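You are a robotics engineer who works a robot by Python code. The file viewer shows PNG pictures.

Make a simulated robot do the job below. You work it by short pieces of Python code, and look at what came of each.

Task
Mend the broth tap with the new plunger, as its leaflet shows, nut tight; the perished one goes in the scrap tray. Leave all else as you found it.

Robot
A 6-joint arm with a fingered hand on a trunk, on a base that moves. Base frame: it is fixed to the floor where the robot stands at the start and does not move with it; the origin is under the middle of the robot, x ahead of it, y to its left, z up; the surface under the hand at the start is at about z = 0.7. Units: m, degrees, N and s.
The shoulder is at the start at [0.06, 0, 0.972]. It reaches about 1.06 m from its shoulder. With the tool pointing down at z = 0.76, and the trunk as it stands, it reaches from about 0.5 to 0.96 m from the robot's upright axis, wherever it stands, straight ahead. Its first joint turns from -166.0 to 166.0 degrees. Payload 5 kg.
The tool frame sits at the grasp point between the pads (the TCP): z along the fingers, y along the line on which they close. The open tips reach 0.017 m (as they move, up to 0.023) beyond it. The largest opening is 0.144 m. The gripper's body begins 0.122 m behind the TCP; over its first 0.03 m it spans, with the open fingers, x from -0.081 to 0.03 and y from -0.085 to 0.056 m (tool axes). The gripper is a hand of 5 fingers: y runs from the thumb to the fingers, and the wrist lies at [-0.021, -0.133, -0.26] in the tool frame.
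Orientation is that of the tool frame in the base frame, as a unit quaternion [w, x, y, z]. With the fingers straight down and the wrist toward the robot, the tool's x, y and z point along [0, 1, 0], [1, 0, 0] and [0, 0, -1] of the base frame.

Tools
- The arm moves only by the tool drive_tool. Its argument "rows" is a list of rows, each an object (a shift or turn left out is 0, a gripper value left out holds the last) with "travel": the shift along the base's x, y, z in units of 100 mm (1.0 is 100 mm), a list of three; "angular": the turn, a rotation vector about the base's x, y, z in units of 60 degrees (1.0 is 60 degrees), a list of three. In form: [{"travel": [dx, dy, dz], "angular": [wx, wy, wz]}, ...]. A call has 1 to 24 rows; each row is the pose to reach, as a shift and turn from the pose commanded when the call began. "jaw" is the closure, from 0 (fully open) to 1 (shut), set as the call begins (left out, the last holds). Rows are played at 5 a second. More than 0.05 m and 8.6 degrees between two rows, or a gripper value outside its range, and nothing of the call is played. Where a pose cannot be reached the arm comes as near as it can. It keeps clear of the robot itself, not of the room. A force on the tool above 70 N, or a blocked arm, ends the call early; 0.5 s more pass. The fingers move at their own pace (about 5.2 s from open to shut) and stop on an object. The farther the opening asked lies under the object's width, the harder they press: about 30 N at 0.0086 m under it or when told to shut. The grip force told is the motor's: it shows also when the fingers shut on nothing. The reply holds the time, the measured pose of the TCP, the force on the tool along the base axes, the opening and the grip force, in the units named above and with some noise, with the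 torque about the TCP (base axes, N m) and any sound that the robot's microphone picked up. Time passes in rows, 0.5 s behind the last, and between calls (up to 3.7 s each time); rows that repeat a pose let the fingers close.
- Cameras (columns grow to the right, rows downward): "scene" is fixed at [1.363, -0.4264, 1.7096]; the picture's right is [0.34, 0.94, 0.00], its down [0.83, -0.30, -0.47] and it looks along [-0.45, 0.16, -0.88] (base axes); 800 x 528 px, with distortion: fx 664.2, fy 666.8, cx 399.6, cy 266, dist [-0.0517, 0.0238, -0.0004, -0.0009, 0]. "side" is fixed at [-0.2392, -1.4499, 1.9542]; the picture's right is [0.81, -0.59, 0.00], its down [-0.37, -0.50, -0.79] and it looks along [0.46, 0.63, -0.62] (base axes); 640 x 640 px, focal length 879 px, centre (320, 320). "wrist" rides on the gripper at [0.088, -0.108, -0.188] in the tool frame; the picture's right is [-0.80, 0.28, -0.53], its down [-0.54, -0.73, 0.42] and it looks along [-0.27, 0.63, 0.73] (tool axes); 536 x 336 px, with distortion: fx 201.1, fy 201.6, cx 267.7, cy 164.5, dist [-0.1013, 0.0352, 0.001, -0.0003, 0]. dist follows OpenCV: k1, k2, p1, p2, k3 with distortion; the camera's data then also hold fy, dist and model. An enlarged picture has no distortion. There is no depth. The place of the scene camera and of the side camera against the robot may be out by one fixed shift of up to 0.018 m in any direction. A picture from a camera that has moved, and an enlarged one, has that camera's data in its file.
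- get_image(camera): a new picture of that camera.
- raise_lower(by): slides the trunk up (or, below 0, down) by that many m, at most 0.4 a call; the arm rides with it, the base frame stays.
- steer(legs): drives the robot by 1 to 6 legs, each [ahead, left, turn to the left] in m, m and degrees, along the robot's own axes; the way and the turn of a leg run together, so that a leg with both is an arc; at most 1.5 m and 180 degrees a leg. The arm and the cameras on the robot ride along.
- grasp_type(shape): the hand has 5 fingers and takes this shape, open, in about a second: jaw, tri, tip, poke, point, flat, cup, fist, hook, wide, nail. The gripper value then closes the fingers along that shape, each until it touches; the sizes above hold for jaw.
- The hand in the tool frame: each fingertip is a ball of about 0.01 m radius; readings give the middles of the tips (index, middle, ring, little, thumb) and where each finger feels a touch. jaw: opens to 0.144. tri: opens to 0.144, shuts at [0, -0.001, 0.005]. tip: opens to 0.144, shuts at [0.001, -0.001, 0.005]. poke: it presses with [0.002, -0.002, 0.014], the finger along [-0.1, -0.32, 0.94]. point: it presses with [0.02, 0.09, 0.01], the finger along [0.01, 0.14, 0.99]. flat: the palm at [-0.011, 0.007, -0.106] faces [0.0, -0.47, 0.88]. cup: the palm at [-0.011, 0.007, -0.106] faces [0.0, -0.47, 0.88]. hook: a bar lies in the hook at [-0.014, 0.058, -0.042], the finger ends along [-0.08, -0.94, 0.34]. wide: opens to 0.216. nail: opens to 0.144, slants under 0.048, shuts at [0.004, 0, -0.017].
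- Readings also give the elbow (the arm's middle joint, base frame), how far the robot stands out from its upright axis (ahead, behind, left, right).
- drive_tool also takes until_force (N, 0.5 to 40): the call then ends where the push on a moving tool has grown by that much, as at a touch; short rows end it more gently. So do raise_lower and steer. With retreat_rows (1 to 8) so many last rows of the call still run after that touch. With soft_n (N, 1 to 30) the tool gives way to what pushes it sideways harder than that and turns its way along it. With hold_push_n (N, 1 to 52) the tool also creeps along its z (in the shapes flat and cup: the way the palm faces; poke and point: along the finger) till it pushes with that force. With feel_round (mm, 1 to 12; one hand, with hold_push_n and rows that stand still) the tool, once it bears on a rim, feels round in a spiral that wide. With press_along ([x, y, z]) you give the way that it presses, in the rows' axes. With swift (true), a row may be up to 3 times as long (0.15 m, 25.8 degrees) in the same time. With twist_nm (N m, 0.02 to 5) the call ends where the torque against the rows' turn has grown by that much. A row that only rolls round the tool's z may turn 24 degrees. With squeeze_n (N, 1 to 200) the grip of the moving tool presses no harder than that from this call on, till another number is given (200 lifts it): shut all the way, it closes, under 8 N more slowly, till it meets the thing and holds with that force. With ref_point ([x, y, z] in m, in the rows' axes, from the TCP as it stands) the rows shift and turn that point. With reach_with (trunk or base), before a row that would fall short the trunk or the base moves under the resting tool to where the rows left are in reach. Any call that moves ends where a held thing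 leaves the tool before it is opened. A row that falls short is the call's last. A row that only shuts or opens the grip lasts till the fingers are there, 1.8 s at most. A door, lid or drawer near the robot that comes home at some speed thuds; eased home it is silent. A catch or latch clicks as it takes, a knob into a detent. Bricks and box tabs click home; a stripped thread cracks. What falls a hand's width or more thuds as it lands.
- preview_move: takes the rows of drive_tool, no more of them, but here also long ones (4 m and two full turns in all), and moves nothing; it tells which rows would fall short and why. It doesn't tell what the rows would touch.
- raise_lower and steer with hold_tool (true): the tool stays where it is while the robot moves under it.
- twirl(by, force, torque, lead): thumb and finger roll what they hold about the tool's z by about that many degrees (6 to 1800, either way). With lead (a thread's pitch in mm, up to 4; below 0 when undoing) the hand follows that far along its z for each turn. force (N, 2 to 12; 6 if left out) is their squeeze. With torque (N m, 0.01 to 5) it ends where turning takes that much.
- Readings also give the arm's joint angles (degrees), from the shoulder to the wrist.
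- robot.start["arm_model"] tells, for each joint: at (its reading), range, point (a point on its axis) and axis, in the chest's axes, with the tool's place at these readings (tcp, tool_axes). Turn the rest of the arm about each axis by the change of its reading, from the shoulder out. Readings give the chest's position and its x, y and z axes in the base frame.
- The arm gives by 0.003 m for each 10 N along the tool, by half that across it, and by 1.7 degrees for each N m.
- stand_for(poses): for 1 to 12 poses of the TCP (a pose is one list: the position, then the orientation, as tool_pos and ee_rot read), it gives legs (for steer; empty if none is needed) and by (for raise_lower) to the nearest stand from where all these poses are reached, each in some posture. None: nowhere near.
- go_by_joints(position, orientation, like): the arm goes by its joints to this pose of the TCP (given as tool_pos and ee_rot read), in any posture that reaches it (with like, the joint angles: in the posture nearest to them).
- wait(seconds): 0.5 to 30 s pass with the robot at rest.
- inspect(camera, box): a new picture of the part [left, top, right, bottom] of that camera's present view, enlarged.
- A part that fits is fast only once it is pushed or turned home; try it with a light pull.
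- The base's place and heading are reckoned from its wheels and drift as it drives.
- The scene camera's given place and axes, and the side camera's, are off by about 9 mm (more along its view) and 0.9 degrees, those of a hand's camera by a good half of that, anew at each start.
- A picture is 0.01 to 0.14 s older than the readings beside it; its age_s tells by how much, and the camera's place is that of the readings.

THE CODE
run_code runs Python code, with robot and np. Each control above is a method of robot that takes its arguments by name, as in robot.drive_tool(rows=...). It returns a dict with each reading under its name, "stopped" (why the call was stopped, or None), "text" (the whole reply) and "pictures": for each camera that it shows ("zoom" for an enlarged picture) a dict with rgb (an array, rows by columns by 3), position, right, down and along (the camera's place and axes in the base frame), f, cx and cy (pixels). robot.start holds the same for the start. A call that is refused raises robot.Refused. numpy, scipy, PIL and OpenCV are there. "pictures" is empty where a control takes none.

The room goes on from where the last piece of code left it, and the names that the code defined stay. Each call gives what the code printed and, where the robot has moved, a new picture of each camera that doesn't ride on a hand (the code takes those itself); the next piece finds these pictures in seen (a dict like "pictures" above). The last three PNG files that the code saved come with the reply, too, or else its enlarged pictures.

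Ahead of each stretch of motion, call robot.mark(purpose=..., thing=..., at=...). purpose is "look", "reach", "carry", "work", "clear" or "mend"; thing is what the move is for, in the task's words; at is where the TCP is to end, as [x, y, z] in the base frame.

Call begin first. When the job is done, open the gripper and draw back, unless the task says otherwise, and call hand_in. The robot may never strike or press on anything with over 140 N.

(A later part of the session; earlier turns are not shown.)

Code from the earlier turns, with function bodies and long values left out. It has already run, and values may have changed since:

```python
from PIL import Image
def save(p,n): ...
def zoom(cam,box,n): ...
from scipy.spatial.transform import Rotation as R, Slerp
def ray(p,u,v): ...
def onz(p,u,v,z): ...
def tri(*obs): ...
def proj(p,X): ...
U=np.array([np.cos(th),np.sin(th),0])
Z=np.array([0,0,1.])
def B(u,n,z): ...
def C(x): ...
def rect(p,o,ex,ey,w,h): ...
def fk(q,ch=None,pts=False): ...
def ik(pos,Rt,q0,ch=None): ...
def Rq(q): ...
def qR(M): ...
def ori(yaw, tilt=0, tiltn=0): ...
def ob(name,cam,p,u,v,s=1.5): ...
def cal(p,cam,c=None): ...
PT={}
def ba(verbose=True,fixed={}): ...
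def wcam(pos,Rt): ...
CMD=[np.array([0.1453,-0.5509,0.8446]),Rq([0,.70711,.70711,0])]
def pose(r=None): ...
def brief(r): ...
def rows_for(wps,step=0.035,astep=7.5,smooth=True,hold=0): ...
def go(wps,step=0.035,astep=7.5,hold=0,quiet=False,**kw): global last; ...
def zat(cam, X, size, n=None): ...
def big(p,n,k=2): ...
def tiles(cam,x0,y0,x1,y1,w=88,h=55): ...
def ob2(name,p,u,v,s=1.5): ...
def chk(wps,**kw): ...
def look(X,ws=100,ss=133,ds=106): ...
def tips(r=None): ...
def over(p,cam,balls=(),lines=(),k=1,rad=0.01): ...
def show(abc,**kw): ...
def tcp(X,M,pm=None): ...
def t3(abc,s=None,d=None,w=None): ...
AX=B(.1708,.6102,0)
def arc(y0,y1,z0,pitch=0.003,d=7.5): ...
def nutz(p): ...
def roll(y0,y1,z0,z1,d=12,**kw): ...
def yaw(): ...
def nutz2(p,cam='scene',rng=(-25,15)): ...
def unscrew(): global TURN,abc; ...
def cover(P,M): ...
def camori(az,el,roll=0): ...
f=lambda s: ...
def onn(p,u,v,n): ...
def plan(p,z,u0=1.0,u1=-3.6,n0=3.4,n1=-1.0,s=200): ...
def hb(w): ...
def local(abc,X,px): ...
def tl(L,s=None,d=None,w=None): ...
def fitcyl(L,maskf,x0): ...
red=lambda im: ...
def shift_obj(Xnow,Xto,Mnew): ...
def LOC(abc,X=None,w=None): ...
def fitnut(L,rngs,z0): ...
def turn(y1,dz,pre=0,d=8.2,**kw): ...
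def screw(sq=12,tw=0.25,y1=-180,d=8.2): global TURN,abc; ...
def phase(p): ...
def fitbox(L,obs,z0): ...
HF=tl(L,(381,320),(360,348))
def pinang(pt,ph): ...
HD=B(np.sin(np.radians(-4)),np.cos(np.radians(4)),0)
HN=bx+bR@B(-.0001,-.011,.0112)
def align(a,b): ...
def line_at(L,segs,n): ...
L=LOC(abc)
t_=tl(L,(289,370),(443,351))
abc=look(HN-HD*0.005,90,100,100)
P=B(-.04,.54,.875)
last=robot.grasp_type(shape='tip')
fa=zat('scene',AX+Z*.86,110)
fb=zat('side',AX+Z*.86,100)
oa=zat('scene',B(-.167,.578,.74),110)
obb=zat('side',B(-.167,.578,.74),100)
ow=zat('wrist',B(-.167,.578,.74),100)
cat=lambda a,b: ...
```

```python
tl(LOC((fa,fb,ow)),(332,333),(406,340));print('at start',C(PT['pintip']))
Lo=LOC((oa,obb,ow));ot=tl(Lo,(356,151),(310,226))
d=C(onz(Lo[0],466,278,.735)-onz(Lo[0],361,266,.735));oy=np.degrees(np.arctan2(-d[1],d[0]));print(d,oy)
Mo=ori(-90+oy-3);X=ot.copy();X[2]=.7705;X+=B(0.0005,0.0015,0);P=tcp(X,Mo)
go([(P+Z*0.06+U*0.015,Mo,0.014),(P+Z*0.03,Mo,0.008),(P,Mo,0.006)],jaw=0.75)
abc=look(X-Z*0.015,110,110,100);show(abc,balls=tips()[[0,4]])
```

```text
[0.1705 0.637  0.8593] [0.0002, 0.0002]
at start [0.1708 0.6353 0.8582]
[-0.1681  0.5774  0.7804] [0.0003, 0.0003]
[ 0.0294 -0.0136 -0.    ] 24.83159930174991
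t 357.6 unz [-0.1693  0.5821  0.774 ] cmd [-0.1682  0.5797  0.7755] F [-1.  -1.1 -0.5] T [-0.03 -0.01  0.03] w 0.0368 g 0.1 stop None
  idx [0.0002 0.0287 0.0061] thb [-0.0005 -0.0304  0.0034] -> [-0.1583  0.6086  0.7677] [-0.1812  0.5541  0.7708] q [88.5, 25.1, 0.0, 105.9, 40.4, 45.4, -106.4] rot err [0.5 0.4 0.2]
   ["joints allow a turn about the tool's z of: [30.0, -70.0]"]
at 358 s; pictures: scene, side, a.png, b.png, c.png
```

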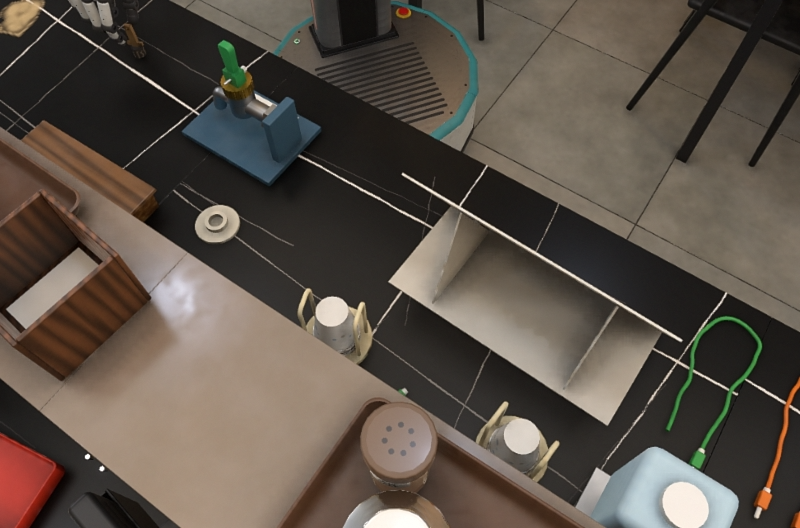

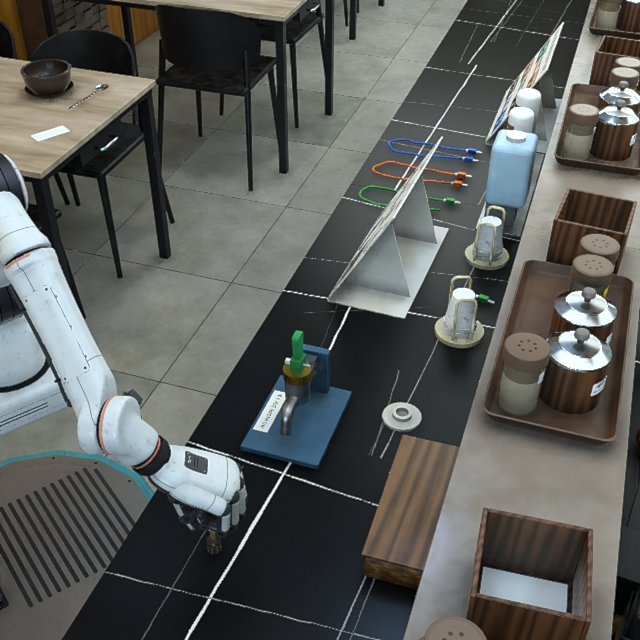

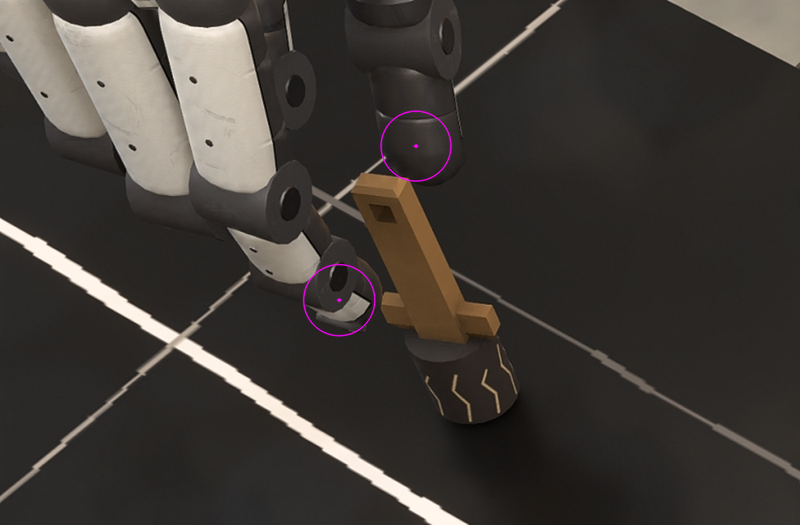

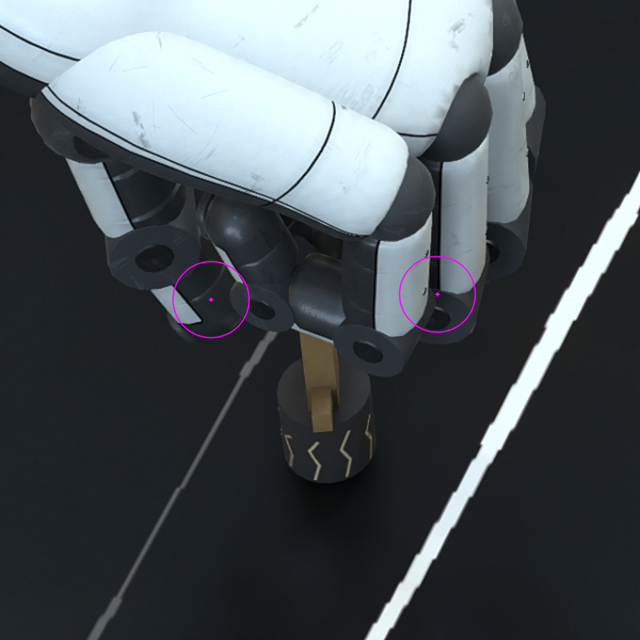

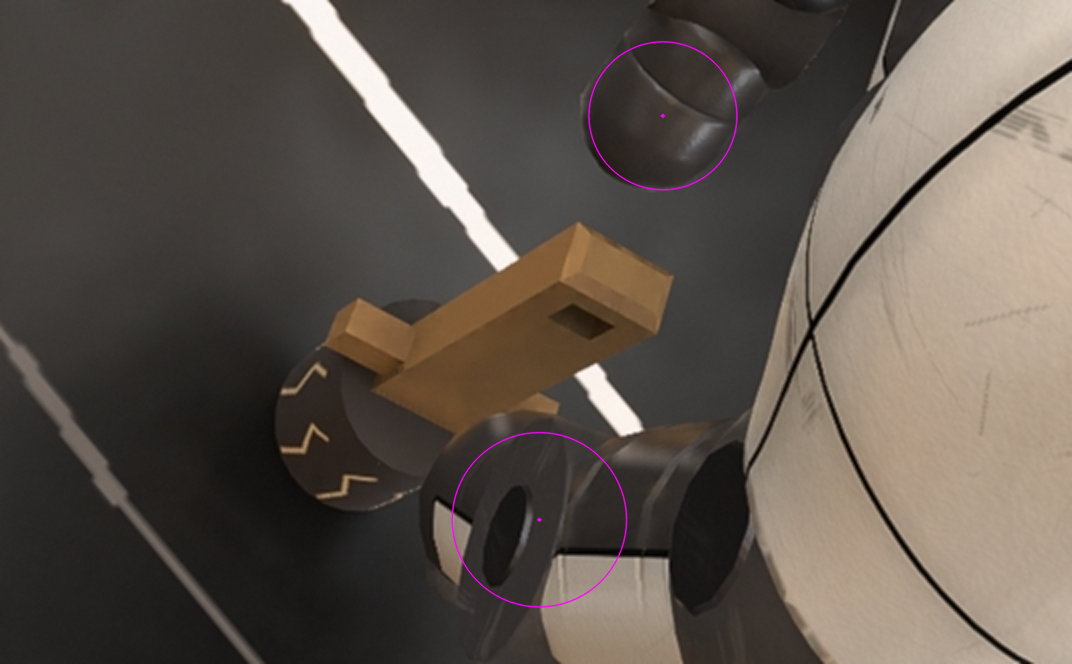

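```python
go([(CMD[0],None)],jaw=1,squeeze_n=16,hold=1)
for P,az,el,rl in [((-.5,.1,1.2),-178,-42,15),((-.5,.15,1.2),-185,-42,20),((-.45,.1,1.25),-185,-45,20),((-.5,.05,1.2),-190,-42,15)]:
    M=camori(az,el,rl);q,e=ik(B(*P),M,[130,-10,0,100,20,60,-30]);print(P,az,q.round(0),round(e),C(wcam(B(*P),M)['position']),[C(x).round(2) for x in fk(q,pts=True)[2:5:2]]);print('\n'.join(cover(B(*P),M)))
Mc=camori(-185,-42,18);Pc=B(-.5,.1,1.2)
wp=[(CMD[0]+Z*0.05,None,0.02),(B(-.32,.46,1.08),R.from_matrix([CMD[1],Mc]).mean().as_matrix()),(Pc,Mc)]
chk(wp,step=0.042,astep=8)
```

```text
t 359.9 unz [-0.1692  0.5821  0.7739] cmd [-0.1682  0.5797  0.7755] F [ 0.7 -0.5  0.1] T [-0.04 -0.    0.01] w 0.0027 g 16.1 stop None
  idx [0.0037 0.0089 0.0058] thb [ 0.     -0.0141  0.0038] -> [-0.1624  0.5889  0.7681] [-0.1745  0.569   0.7702] q [88.5, 25.1, 0.0, 106.0, 40.4, 45.4, -106.4] rot err [0.5 0.4 0.2]
   ['mean force: [-0.04, -0.01, 0.14]', 'touch: [[0.0013, 0.0025, 0.0058], -, -, -, [0.0009, -0.0062, 0.0043]]', "joints allow a turn about the tool's z of: [30.0, -70.0]"]
(-0.5, 0.1, 1.2) -178 [153. -10.   0.  95.  14.  61. -24.] 0 [-0.3604  0.1104  1.3876] [array([0.07, 0.04, 1.33]), array([-0.33, -0.02,  1.4 ])]
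#####.............o.............#####
#####.............o...........#######
#.................o...........#######
(-0.5, 0.15, 1.2) -185 [141. -12.   0.  95.  -2.  56.  -4.] 0 [-0.362   0.1814  1.3865] [array([0.08, 0.03, 1.33]), array([-0.32,  0.06,  1.41])]
######............o..............####
####..............o............######
##................o...........#######
(-0.45, 0.1, 1.25) -185 [150. -15.   0.  90.  -2.  72. -15.] 0 [-0.3219  0.1305  1.4436] [array([0.1 , 0.04, 1.32]), array([-0.28,  0.  ,  1.47])]
######............o................##
#####.............o............######
##................o...........#######
(-0.5, 0.05, 1.2) -190 [155. -13.   0.  98.   7.  56. -11.] 0 [-0.3656  0.0892  1.3876] [array([0.09, 0.04, 1.33]), array([-0.31, -0.03,  1.4 ])]
######............o..............####
#######...........o.............#####
##................o............######
21 rows
[  88.   23.    0.  106.   39.   46. -105.] 0.0
[  88.   21.    0.  106.   36.   48. -102.] 0.0
[ 90.  18.   0. 106.  35.  49. -99.] 0.0
[ 92.  13.   0. 109.  35.  48. -94.] 0.0
[ 95.   9.   0. 110.  35.  47. -88.] 0.0
[ 97.   4.   0. 111.  34.  46. -81.] 0.0
[ 99.   1.   0. 112.  32.  45. -73.] 0.0
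[102.  -3.   0. 111.  29.  45. -64.] 0.0
[103.  -6.   0. 110.  25.  44. -55.] 0.0
[105.  -8.   0. 109.  20.  45. -45.] 0.0
[108. -10.   0. 108.  16.  45. -38.] 0.0
[112. -13.   0. 110.  16.  46. -36.] 0.0
[117. -15.   0. 110.  15.  47. -34.] 0.0
[121. -17.   0. 110.  14.  48. -32.] 0.0
[126. -17.   0. 110.  14.  49. -30.] 0.0
[130. -18.   0. 109.  13.  51. -27.] 0.0
[134. -18.   0. 107.  12.  52. -25.] 0.0
[139. -17.   0. 105.  11.  53. -23.] 0.0
[142. -16.   0. 103.   9.  55. -20.] 0.0
[146. -14.   0. 100.   8.  56. -17.] 0.0
[149. -12.   0.  96.   5.  57. -13.] 0.0
every row is in reach
fingertips at the last pose, as now bent (base frame): [[-0.355, -0.382, 1.197], [-0.354, -0.328, 1.266], [-0.364, -0.304, 1.266], [-0.371, -0.288, 1.267], [-0.338, -0.367, 1.193]]
at 360 s; pictures: scene, side
```

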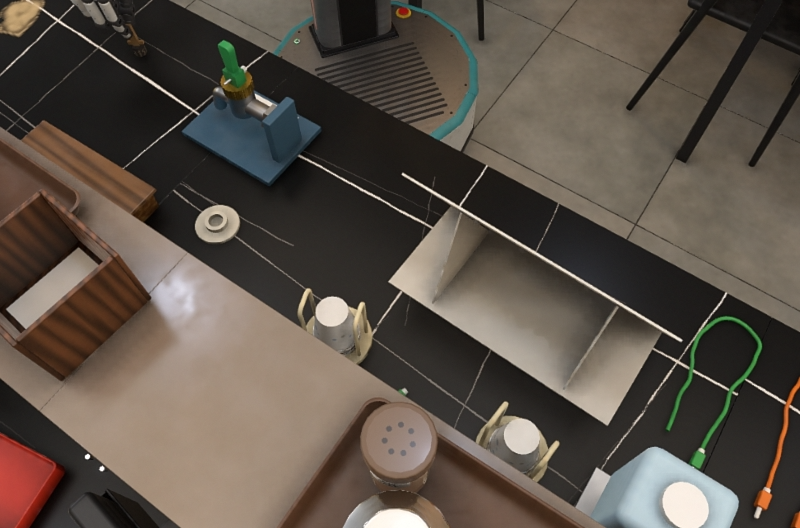

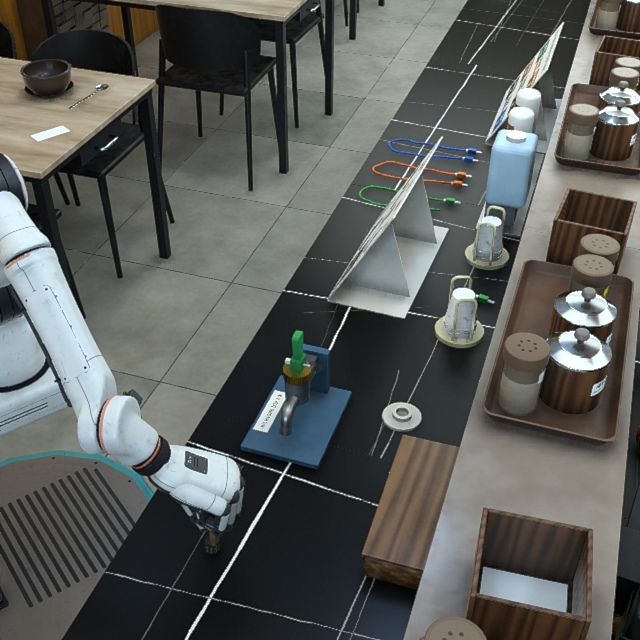

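```python
Mc=camori(-200,-45,15);Pc=B(-.48,.08,1.2)
robot.mark(purpose='carry',thing='perished plunger',at=B(.26,1.35,.78).tolist())
go([(CMD[0]+Z*0.05,None,0.02),(B(-.32,.46,1.08),R.from_matrix([CMD[1],Mc]).mean().as_matrix()),(Pc,Mc)],step=0.042,astep=8)
W7=robot.get_image(camera='wrist')['pictures']['wrist'];big(W7,'a.png');print(last['stands out'])
Image.fromarray(plan(cal(W7,'wrist'),0,0.3,-3,2.2,-1,280)).save('b.png');Image.fromarray(plan(cal(W7,'wrist'),0.75,0.3,-3,2.2,-1,280)).save('c.png')
```

```text
t 365.3 unz [-0.482   0.0821  1.1991] cmd [-0.48  0.08  1.2 ] F [0.3 1.5 0.1] T [ 0.03 -0.    0.03] w 0.002 g 16.1 stop None
  idx [0.0037 0.0089 0.0058] thb [ 0.0021 -0.014   0.0034] -> [-0.4928  0.0835  1.1963] [-0.4709  0.0908  1.1955] q [145.3, -17.5, 0.0, 100.3, -12.6, 56.4, 15.5] rot err [-0.3 -0.1  0.5]
   ['touch: [[0.0036, 0.0017, 0.0058], -, -, -, [0.0035, -0.0061, 0.0044]]', "joints allow a turn about the tool's z of: [90.0, -60.0]"]
[0.319, 0.408, 0.319, 0.367]
at 365 s; pictures: scene, side, a.png, b.png, c.png
```

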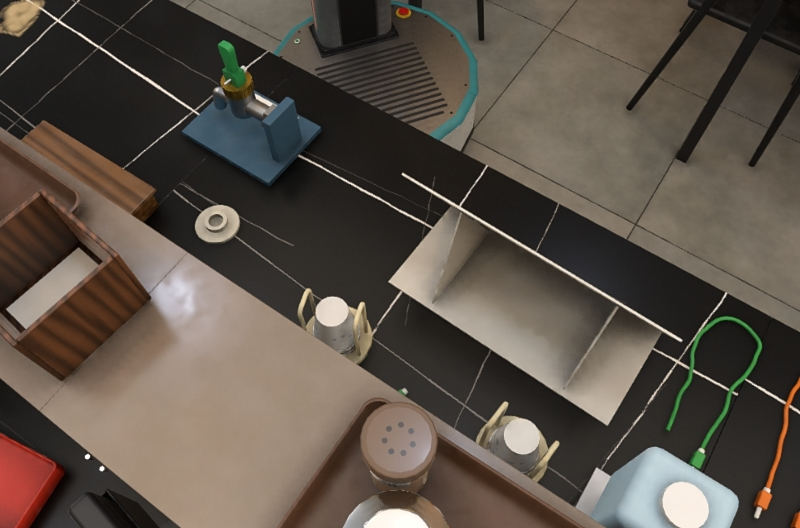

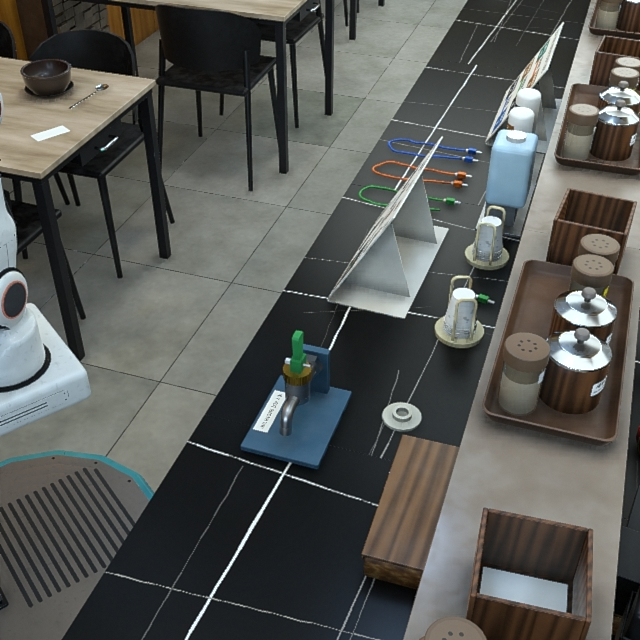

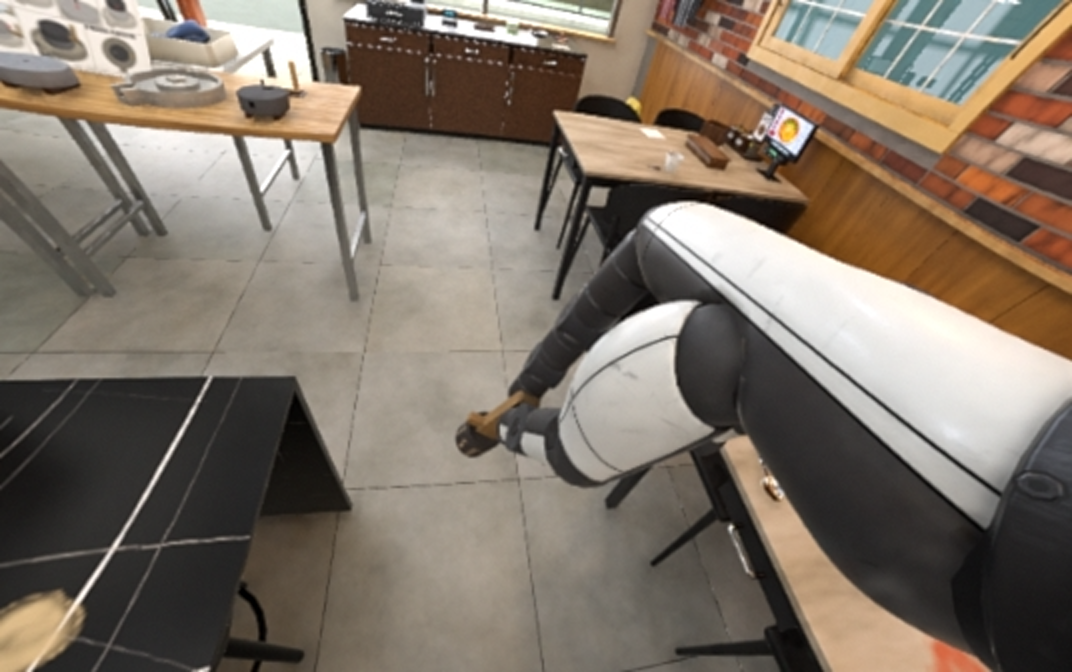

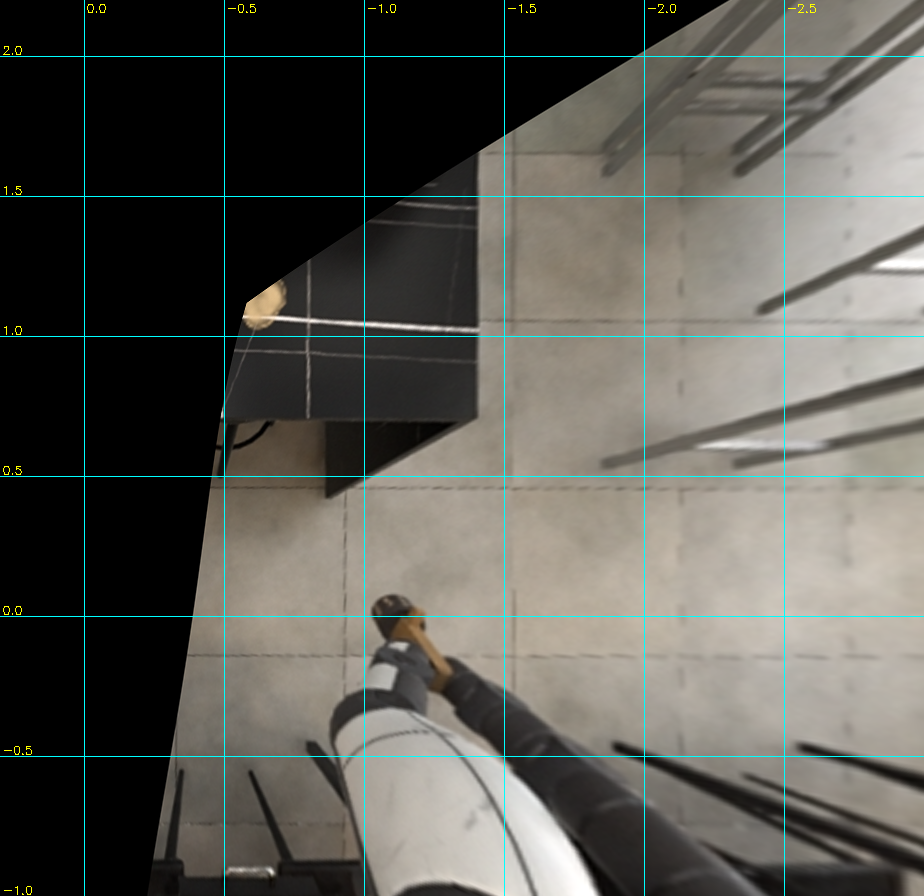

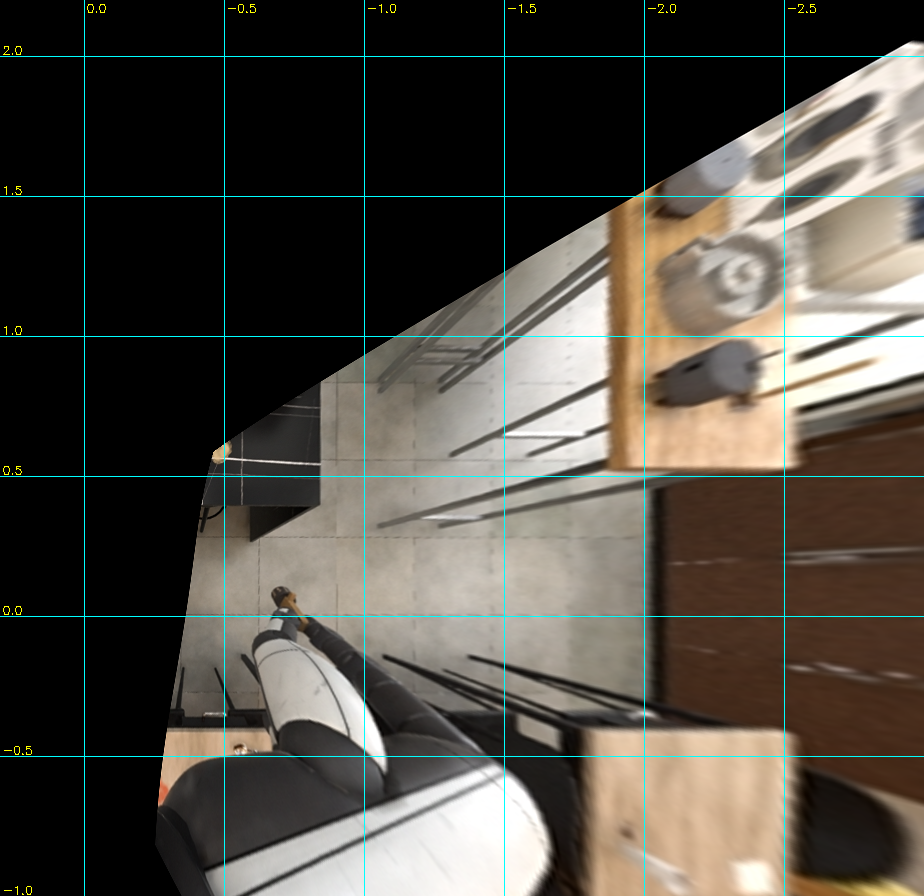

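```python
def drive(targets,**kw):
    global last
    x,y,h=last['robot x, y, heading'];p=np.array([x,y,0.]);Rh=R.from_euler('z',h,degrees=True);legs=[]
    for u,n in targets:
        t=B(u,n,0);d=Rh.inv().apply(t-p);legs.append([float(d[0]),float(d[1]),0]);p=t
    last=robot.steer(legs=legs,**kw);CMD[:]=pose();brief(last);x,y,h=last['robot x, y, heading'];print('base',C([x,y,0]),h)
drive([(-1.35,0.01)])
W8=robot.get_image(camera='wrist')['pictures']['wrist'];big(W8,'a.png')
Image.fromarray(plan(cal(W8,'wrist'),0,0.3,-3,2.2,-1,280)).save('b.png')
```

```text
t 372.0 unz [-1.8273  0.0723  1.1993] cmd [-1.8273  0.0723  1.1993] F [-0.6  0.2  0.3] T [ 0.01  0.01 -0.01] w 0.002 g 16.0 stop None
  idx [0.0037 0.0089 0.0058] thb [ 0.0021 -0.014   0.0034] -> [-1.8381  0.0737  1.1965] [-1.8163  0.0811  1.1957] q [145.3, -17.6, 0.0, 100.4, -12.7, 56.4, 15.5] rot err [0. 0. 0.]
   ['touch: [[0.0028, 0.0018, 0.0057], -, -, -, [0.0026, -0.0062, 0.005]]']
base [-1.3457 -0.0111  0.    ] -0.2
at 372 s; pictures: scene, side, a.png, b.png
```

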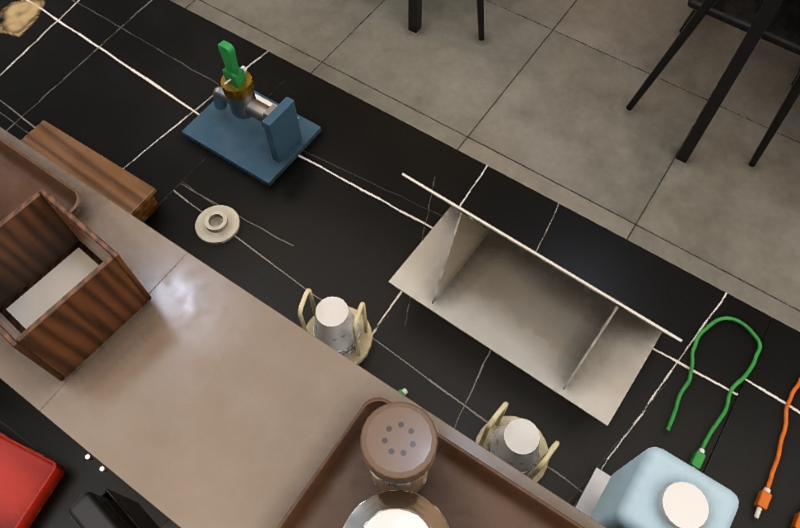

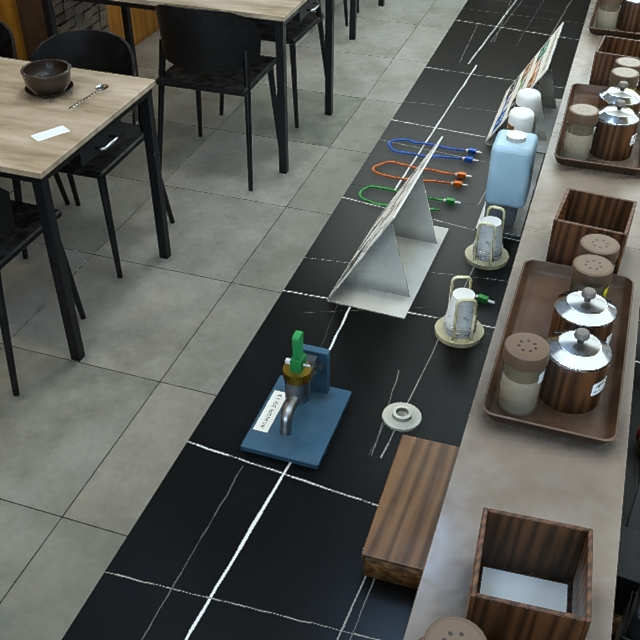

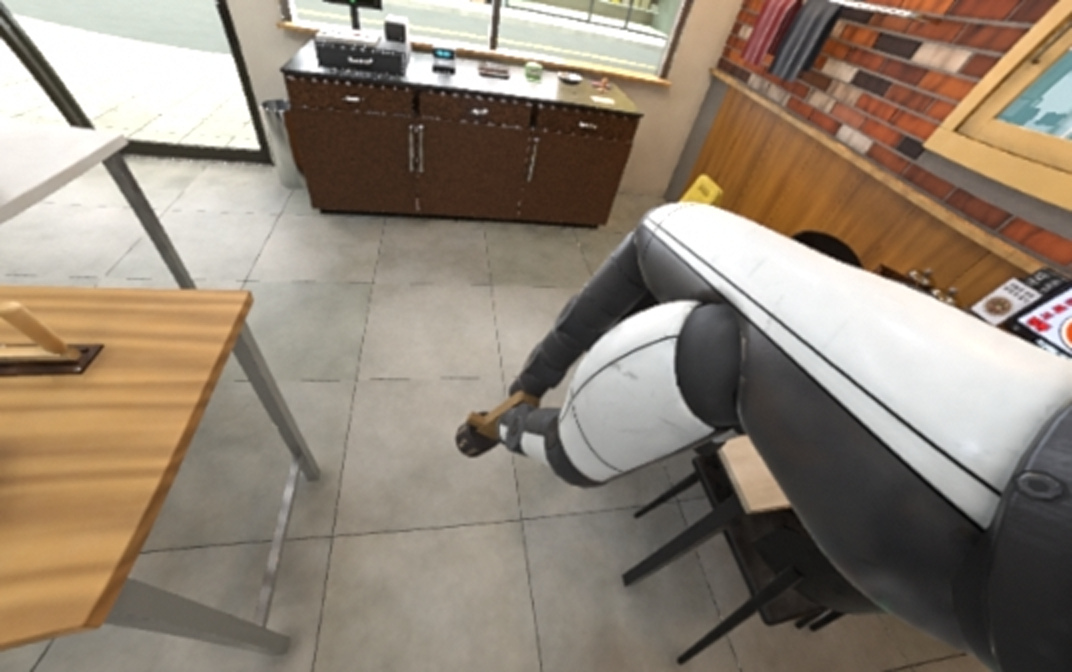

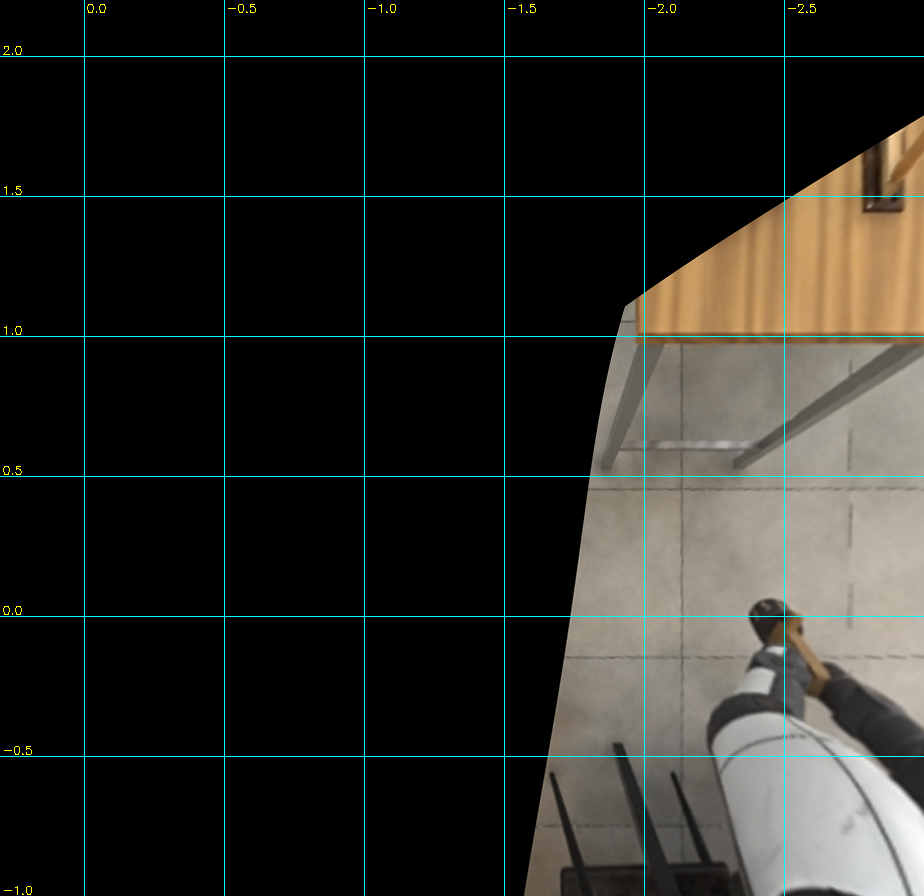

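```python
def swing(deg,n=12,**kw):
    x,y,h=last['robot x, y, heading'];c=np.array([x,y,0.])+R.from_euler('z',h,degrees=True).apply([.06,0,0]);w=[]
    for a in np.linspace(0,deg,n+1)[1:]:
        Rz=R.from_euler('z',a,degrees=True).as_matrix();w.append((c+Rz@(CMD[0]-c),Rz@CMD[1]))
    return go(w,step=0.047,astep=8.2,**kw)
swing(92)
W9=robot.get_image(camera='wrist')['pictures']['wrist'];big(W9,'a.png');print(last['stands out'])
Image.fromarray(plan(cal(W9,'wrist'),0,0.8,-2.8,3.8,0,250)).save('b.png');Image.fromarray(plan(cal(W9,'wrist'),0.7,0.8,-2.8,3.8,0,250)).save('c.png')
```

```text
t 376.3 unz [-1.2294  0.5516  1.1986] cmd [-1.2296  0.5522  1.1993] F [-0.6 -0.5 -0.2] T [0.01 0.02 0.06] w 0.002 g 16.4 stop None
  idx [0.0037 0.0089 0.0058] thb [ 0.0021 -0.014   0.0034] -> [-1.2278  0.5623  1.1958] [-1.2211  0.5403  1.1949] q [52.4, -17.5, 0.0, 100.3, -14.4, 56.6, 17.0] rot err [-0.1 -0.5 -0.2]
   ['touch: [[0.003, 0.001, 0.0061], -, -, -, [0.0027, -0.006, 0.0046]]', "joints allow a turn about the tool's z of: [90.0, -130.0]"]
[0.443, 0.319, 0.319, 0.454]
at 376 s; pictures: scene, side, a.png, b.png, c.png
```

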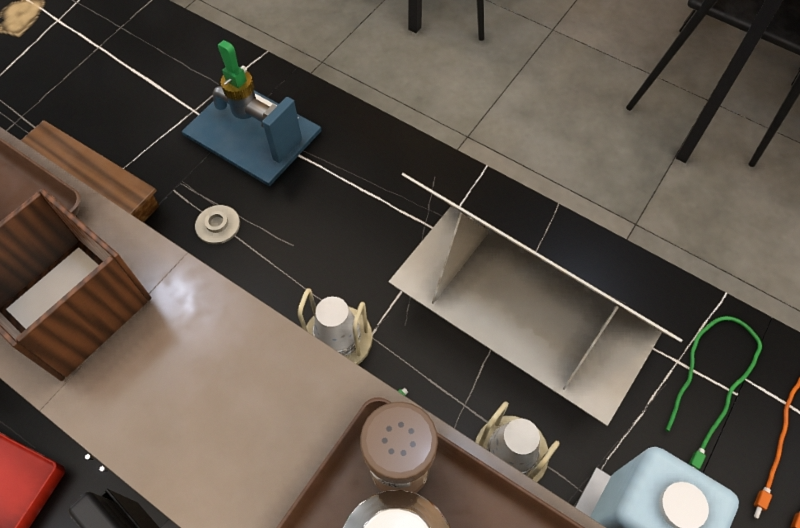

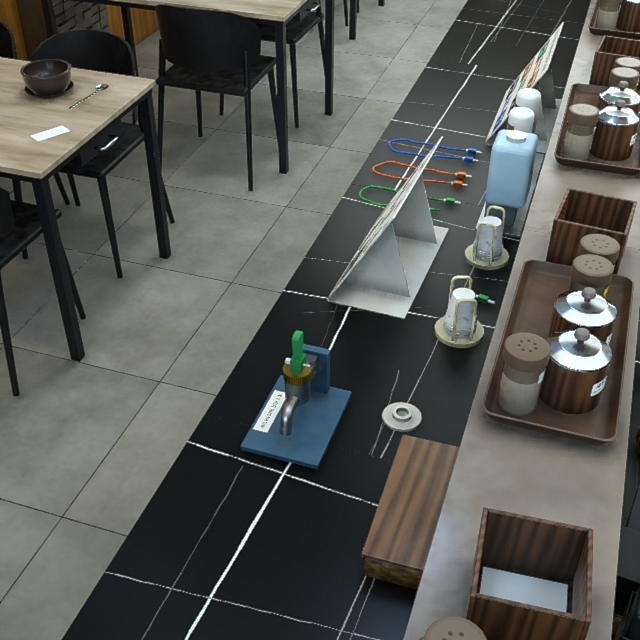

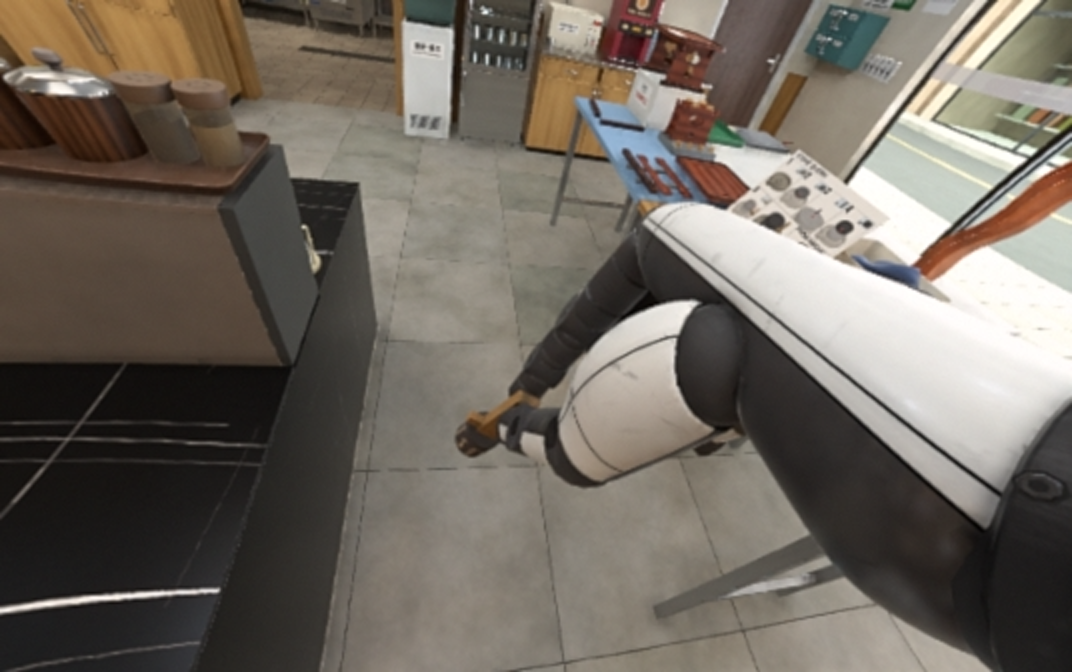

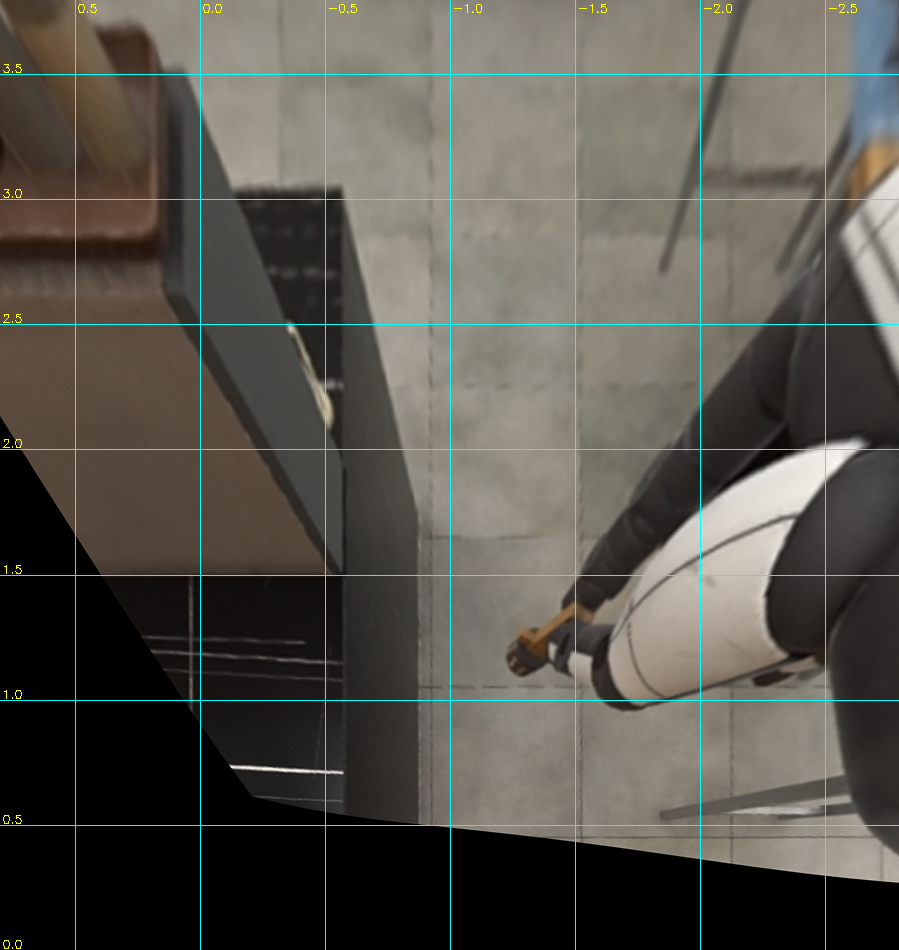

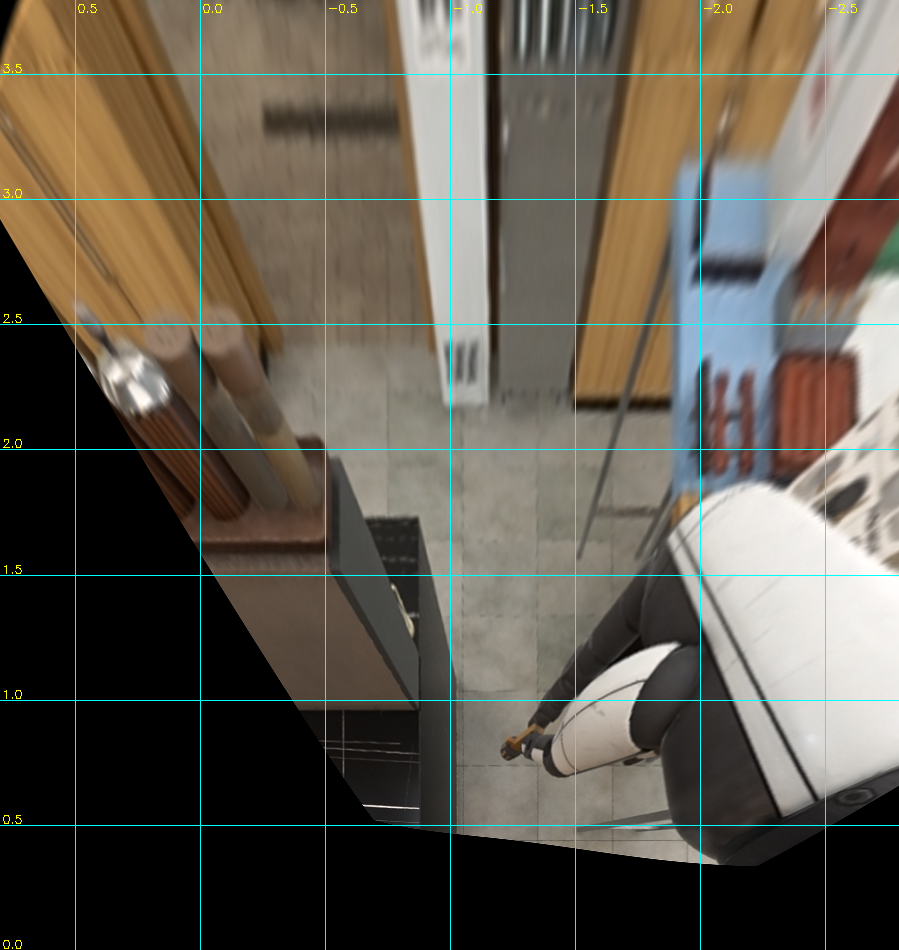

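```python
drive([(-1.345,1.15),(-1.335,2.25)])
if not last['stopped']:
    swing(95)
W10=robot.get_image(camera='wrist')['pictures']['wrist'];big(W10,'a.png');print(last['stands out'])
Image.fromarray(plan(cal(W10,'wrist'),0,2,-1.6,4,0.8,260)).save('b.png');Image.fromarray(plan(cal(W10,'wrist'),0.7,2,-1.6,4,0.8,260)).save('c.png')
```

```text
t 387.5 unz [-1.2041  2.8065  1.1991] cmd [-1.2041  2.8065  1.1991] F [-0.7 -0.2  0.2] T [-0.02 -0.03 -0.01] w 0.0022 g 16.4 stop None
  idx [0.0037 0.0089 0.0058] thb [ 0.0021 -0.014   0.0034] -> [-1.2023  2.8172  1.1963] [-1.1959  2.7951  1.1954] q [52.6, -17.5, 0.0, 100.3, -13.6, 56.5, 16.5] rot err [0. 0. 0.]
   ['touch: [[0.0028, 0.0016, 0.0061], -, -, -, [0.0024, -0.006, 0.0055]]']
base [-1.3292  2.2463  0.    ] 0.5
t 392.4 unz [-0.7634  2.1605  1.1989] cmd [-0.7624  2.1592  1.1991] F [0.9 0.4 0.2] T [ 0.01 -0.    0.02] w 0.0022 g 16.2 stop None
  idx [0.0037 0.0089 0.0058] thb [ 0.0021 -0.014   0.0034] -> [-0.7529  2.1577  1.1961] [-0.7755  2.1533  1.1952] q [-42.4, -17.7, 0.0, 100.4, -13.6, 56.5, 16.4] rot err [0.  0.1 0.1]
   ['touch: [[0.0028, 0.0019, 0.0062], -, -, -, [0.0019, -0.0064, 0.0043]]', "joints allow a turn about the tool's z of: [90.0, -130.0]"]
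[0.488, 0.319, 0.417, 0.319]
at 392 s; pictures: scene, side, a.png, b.png, c.png
```

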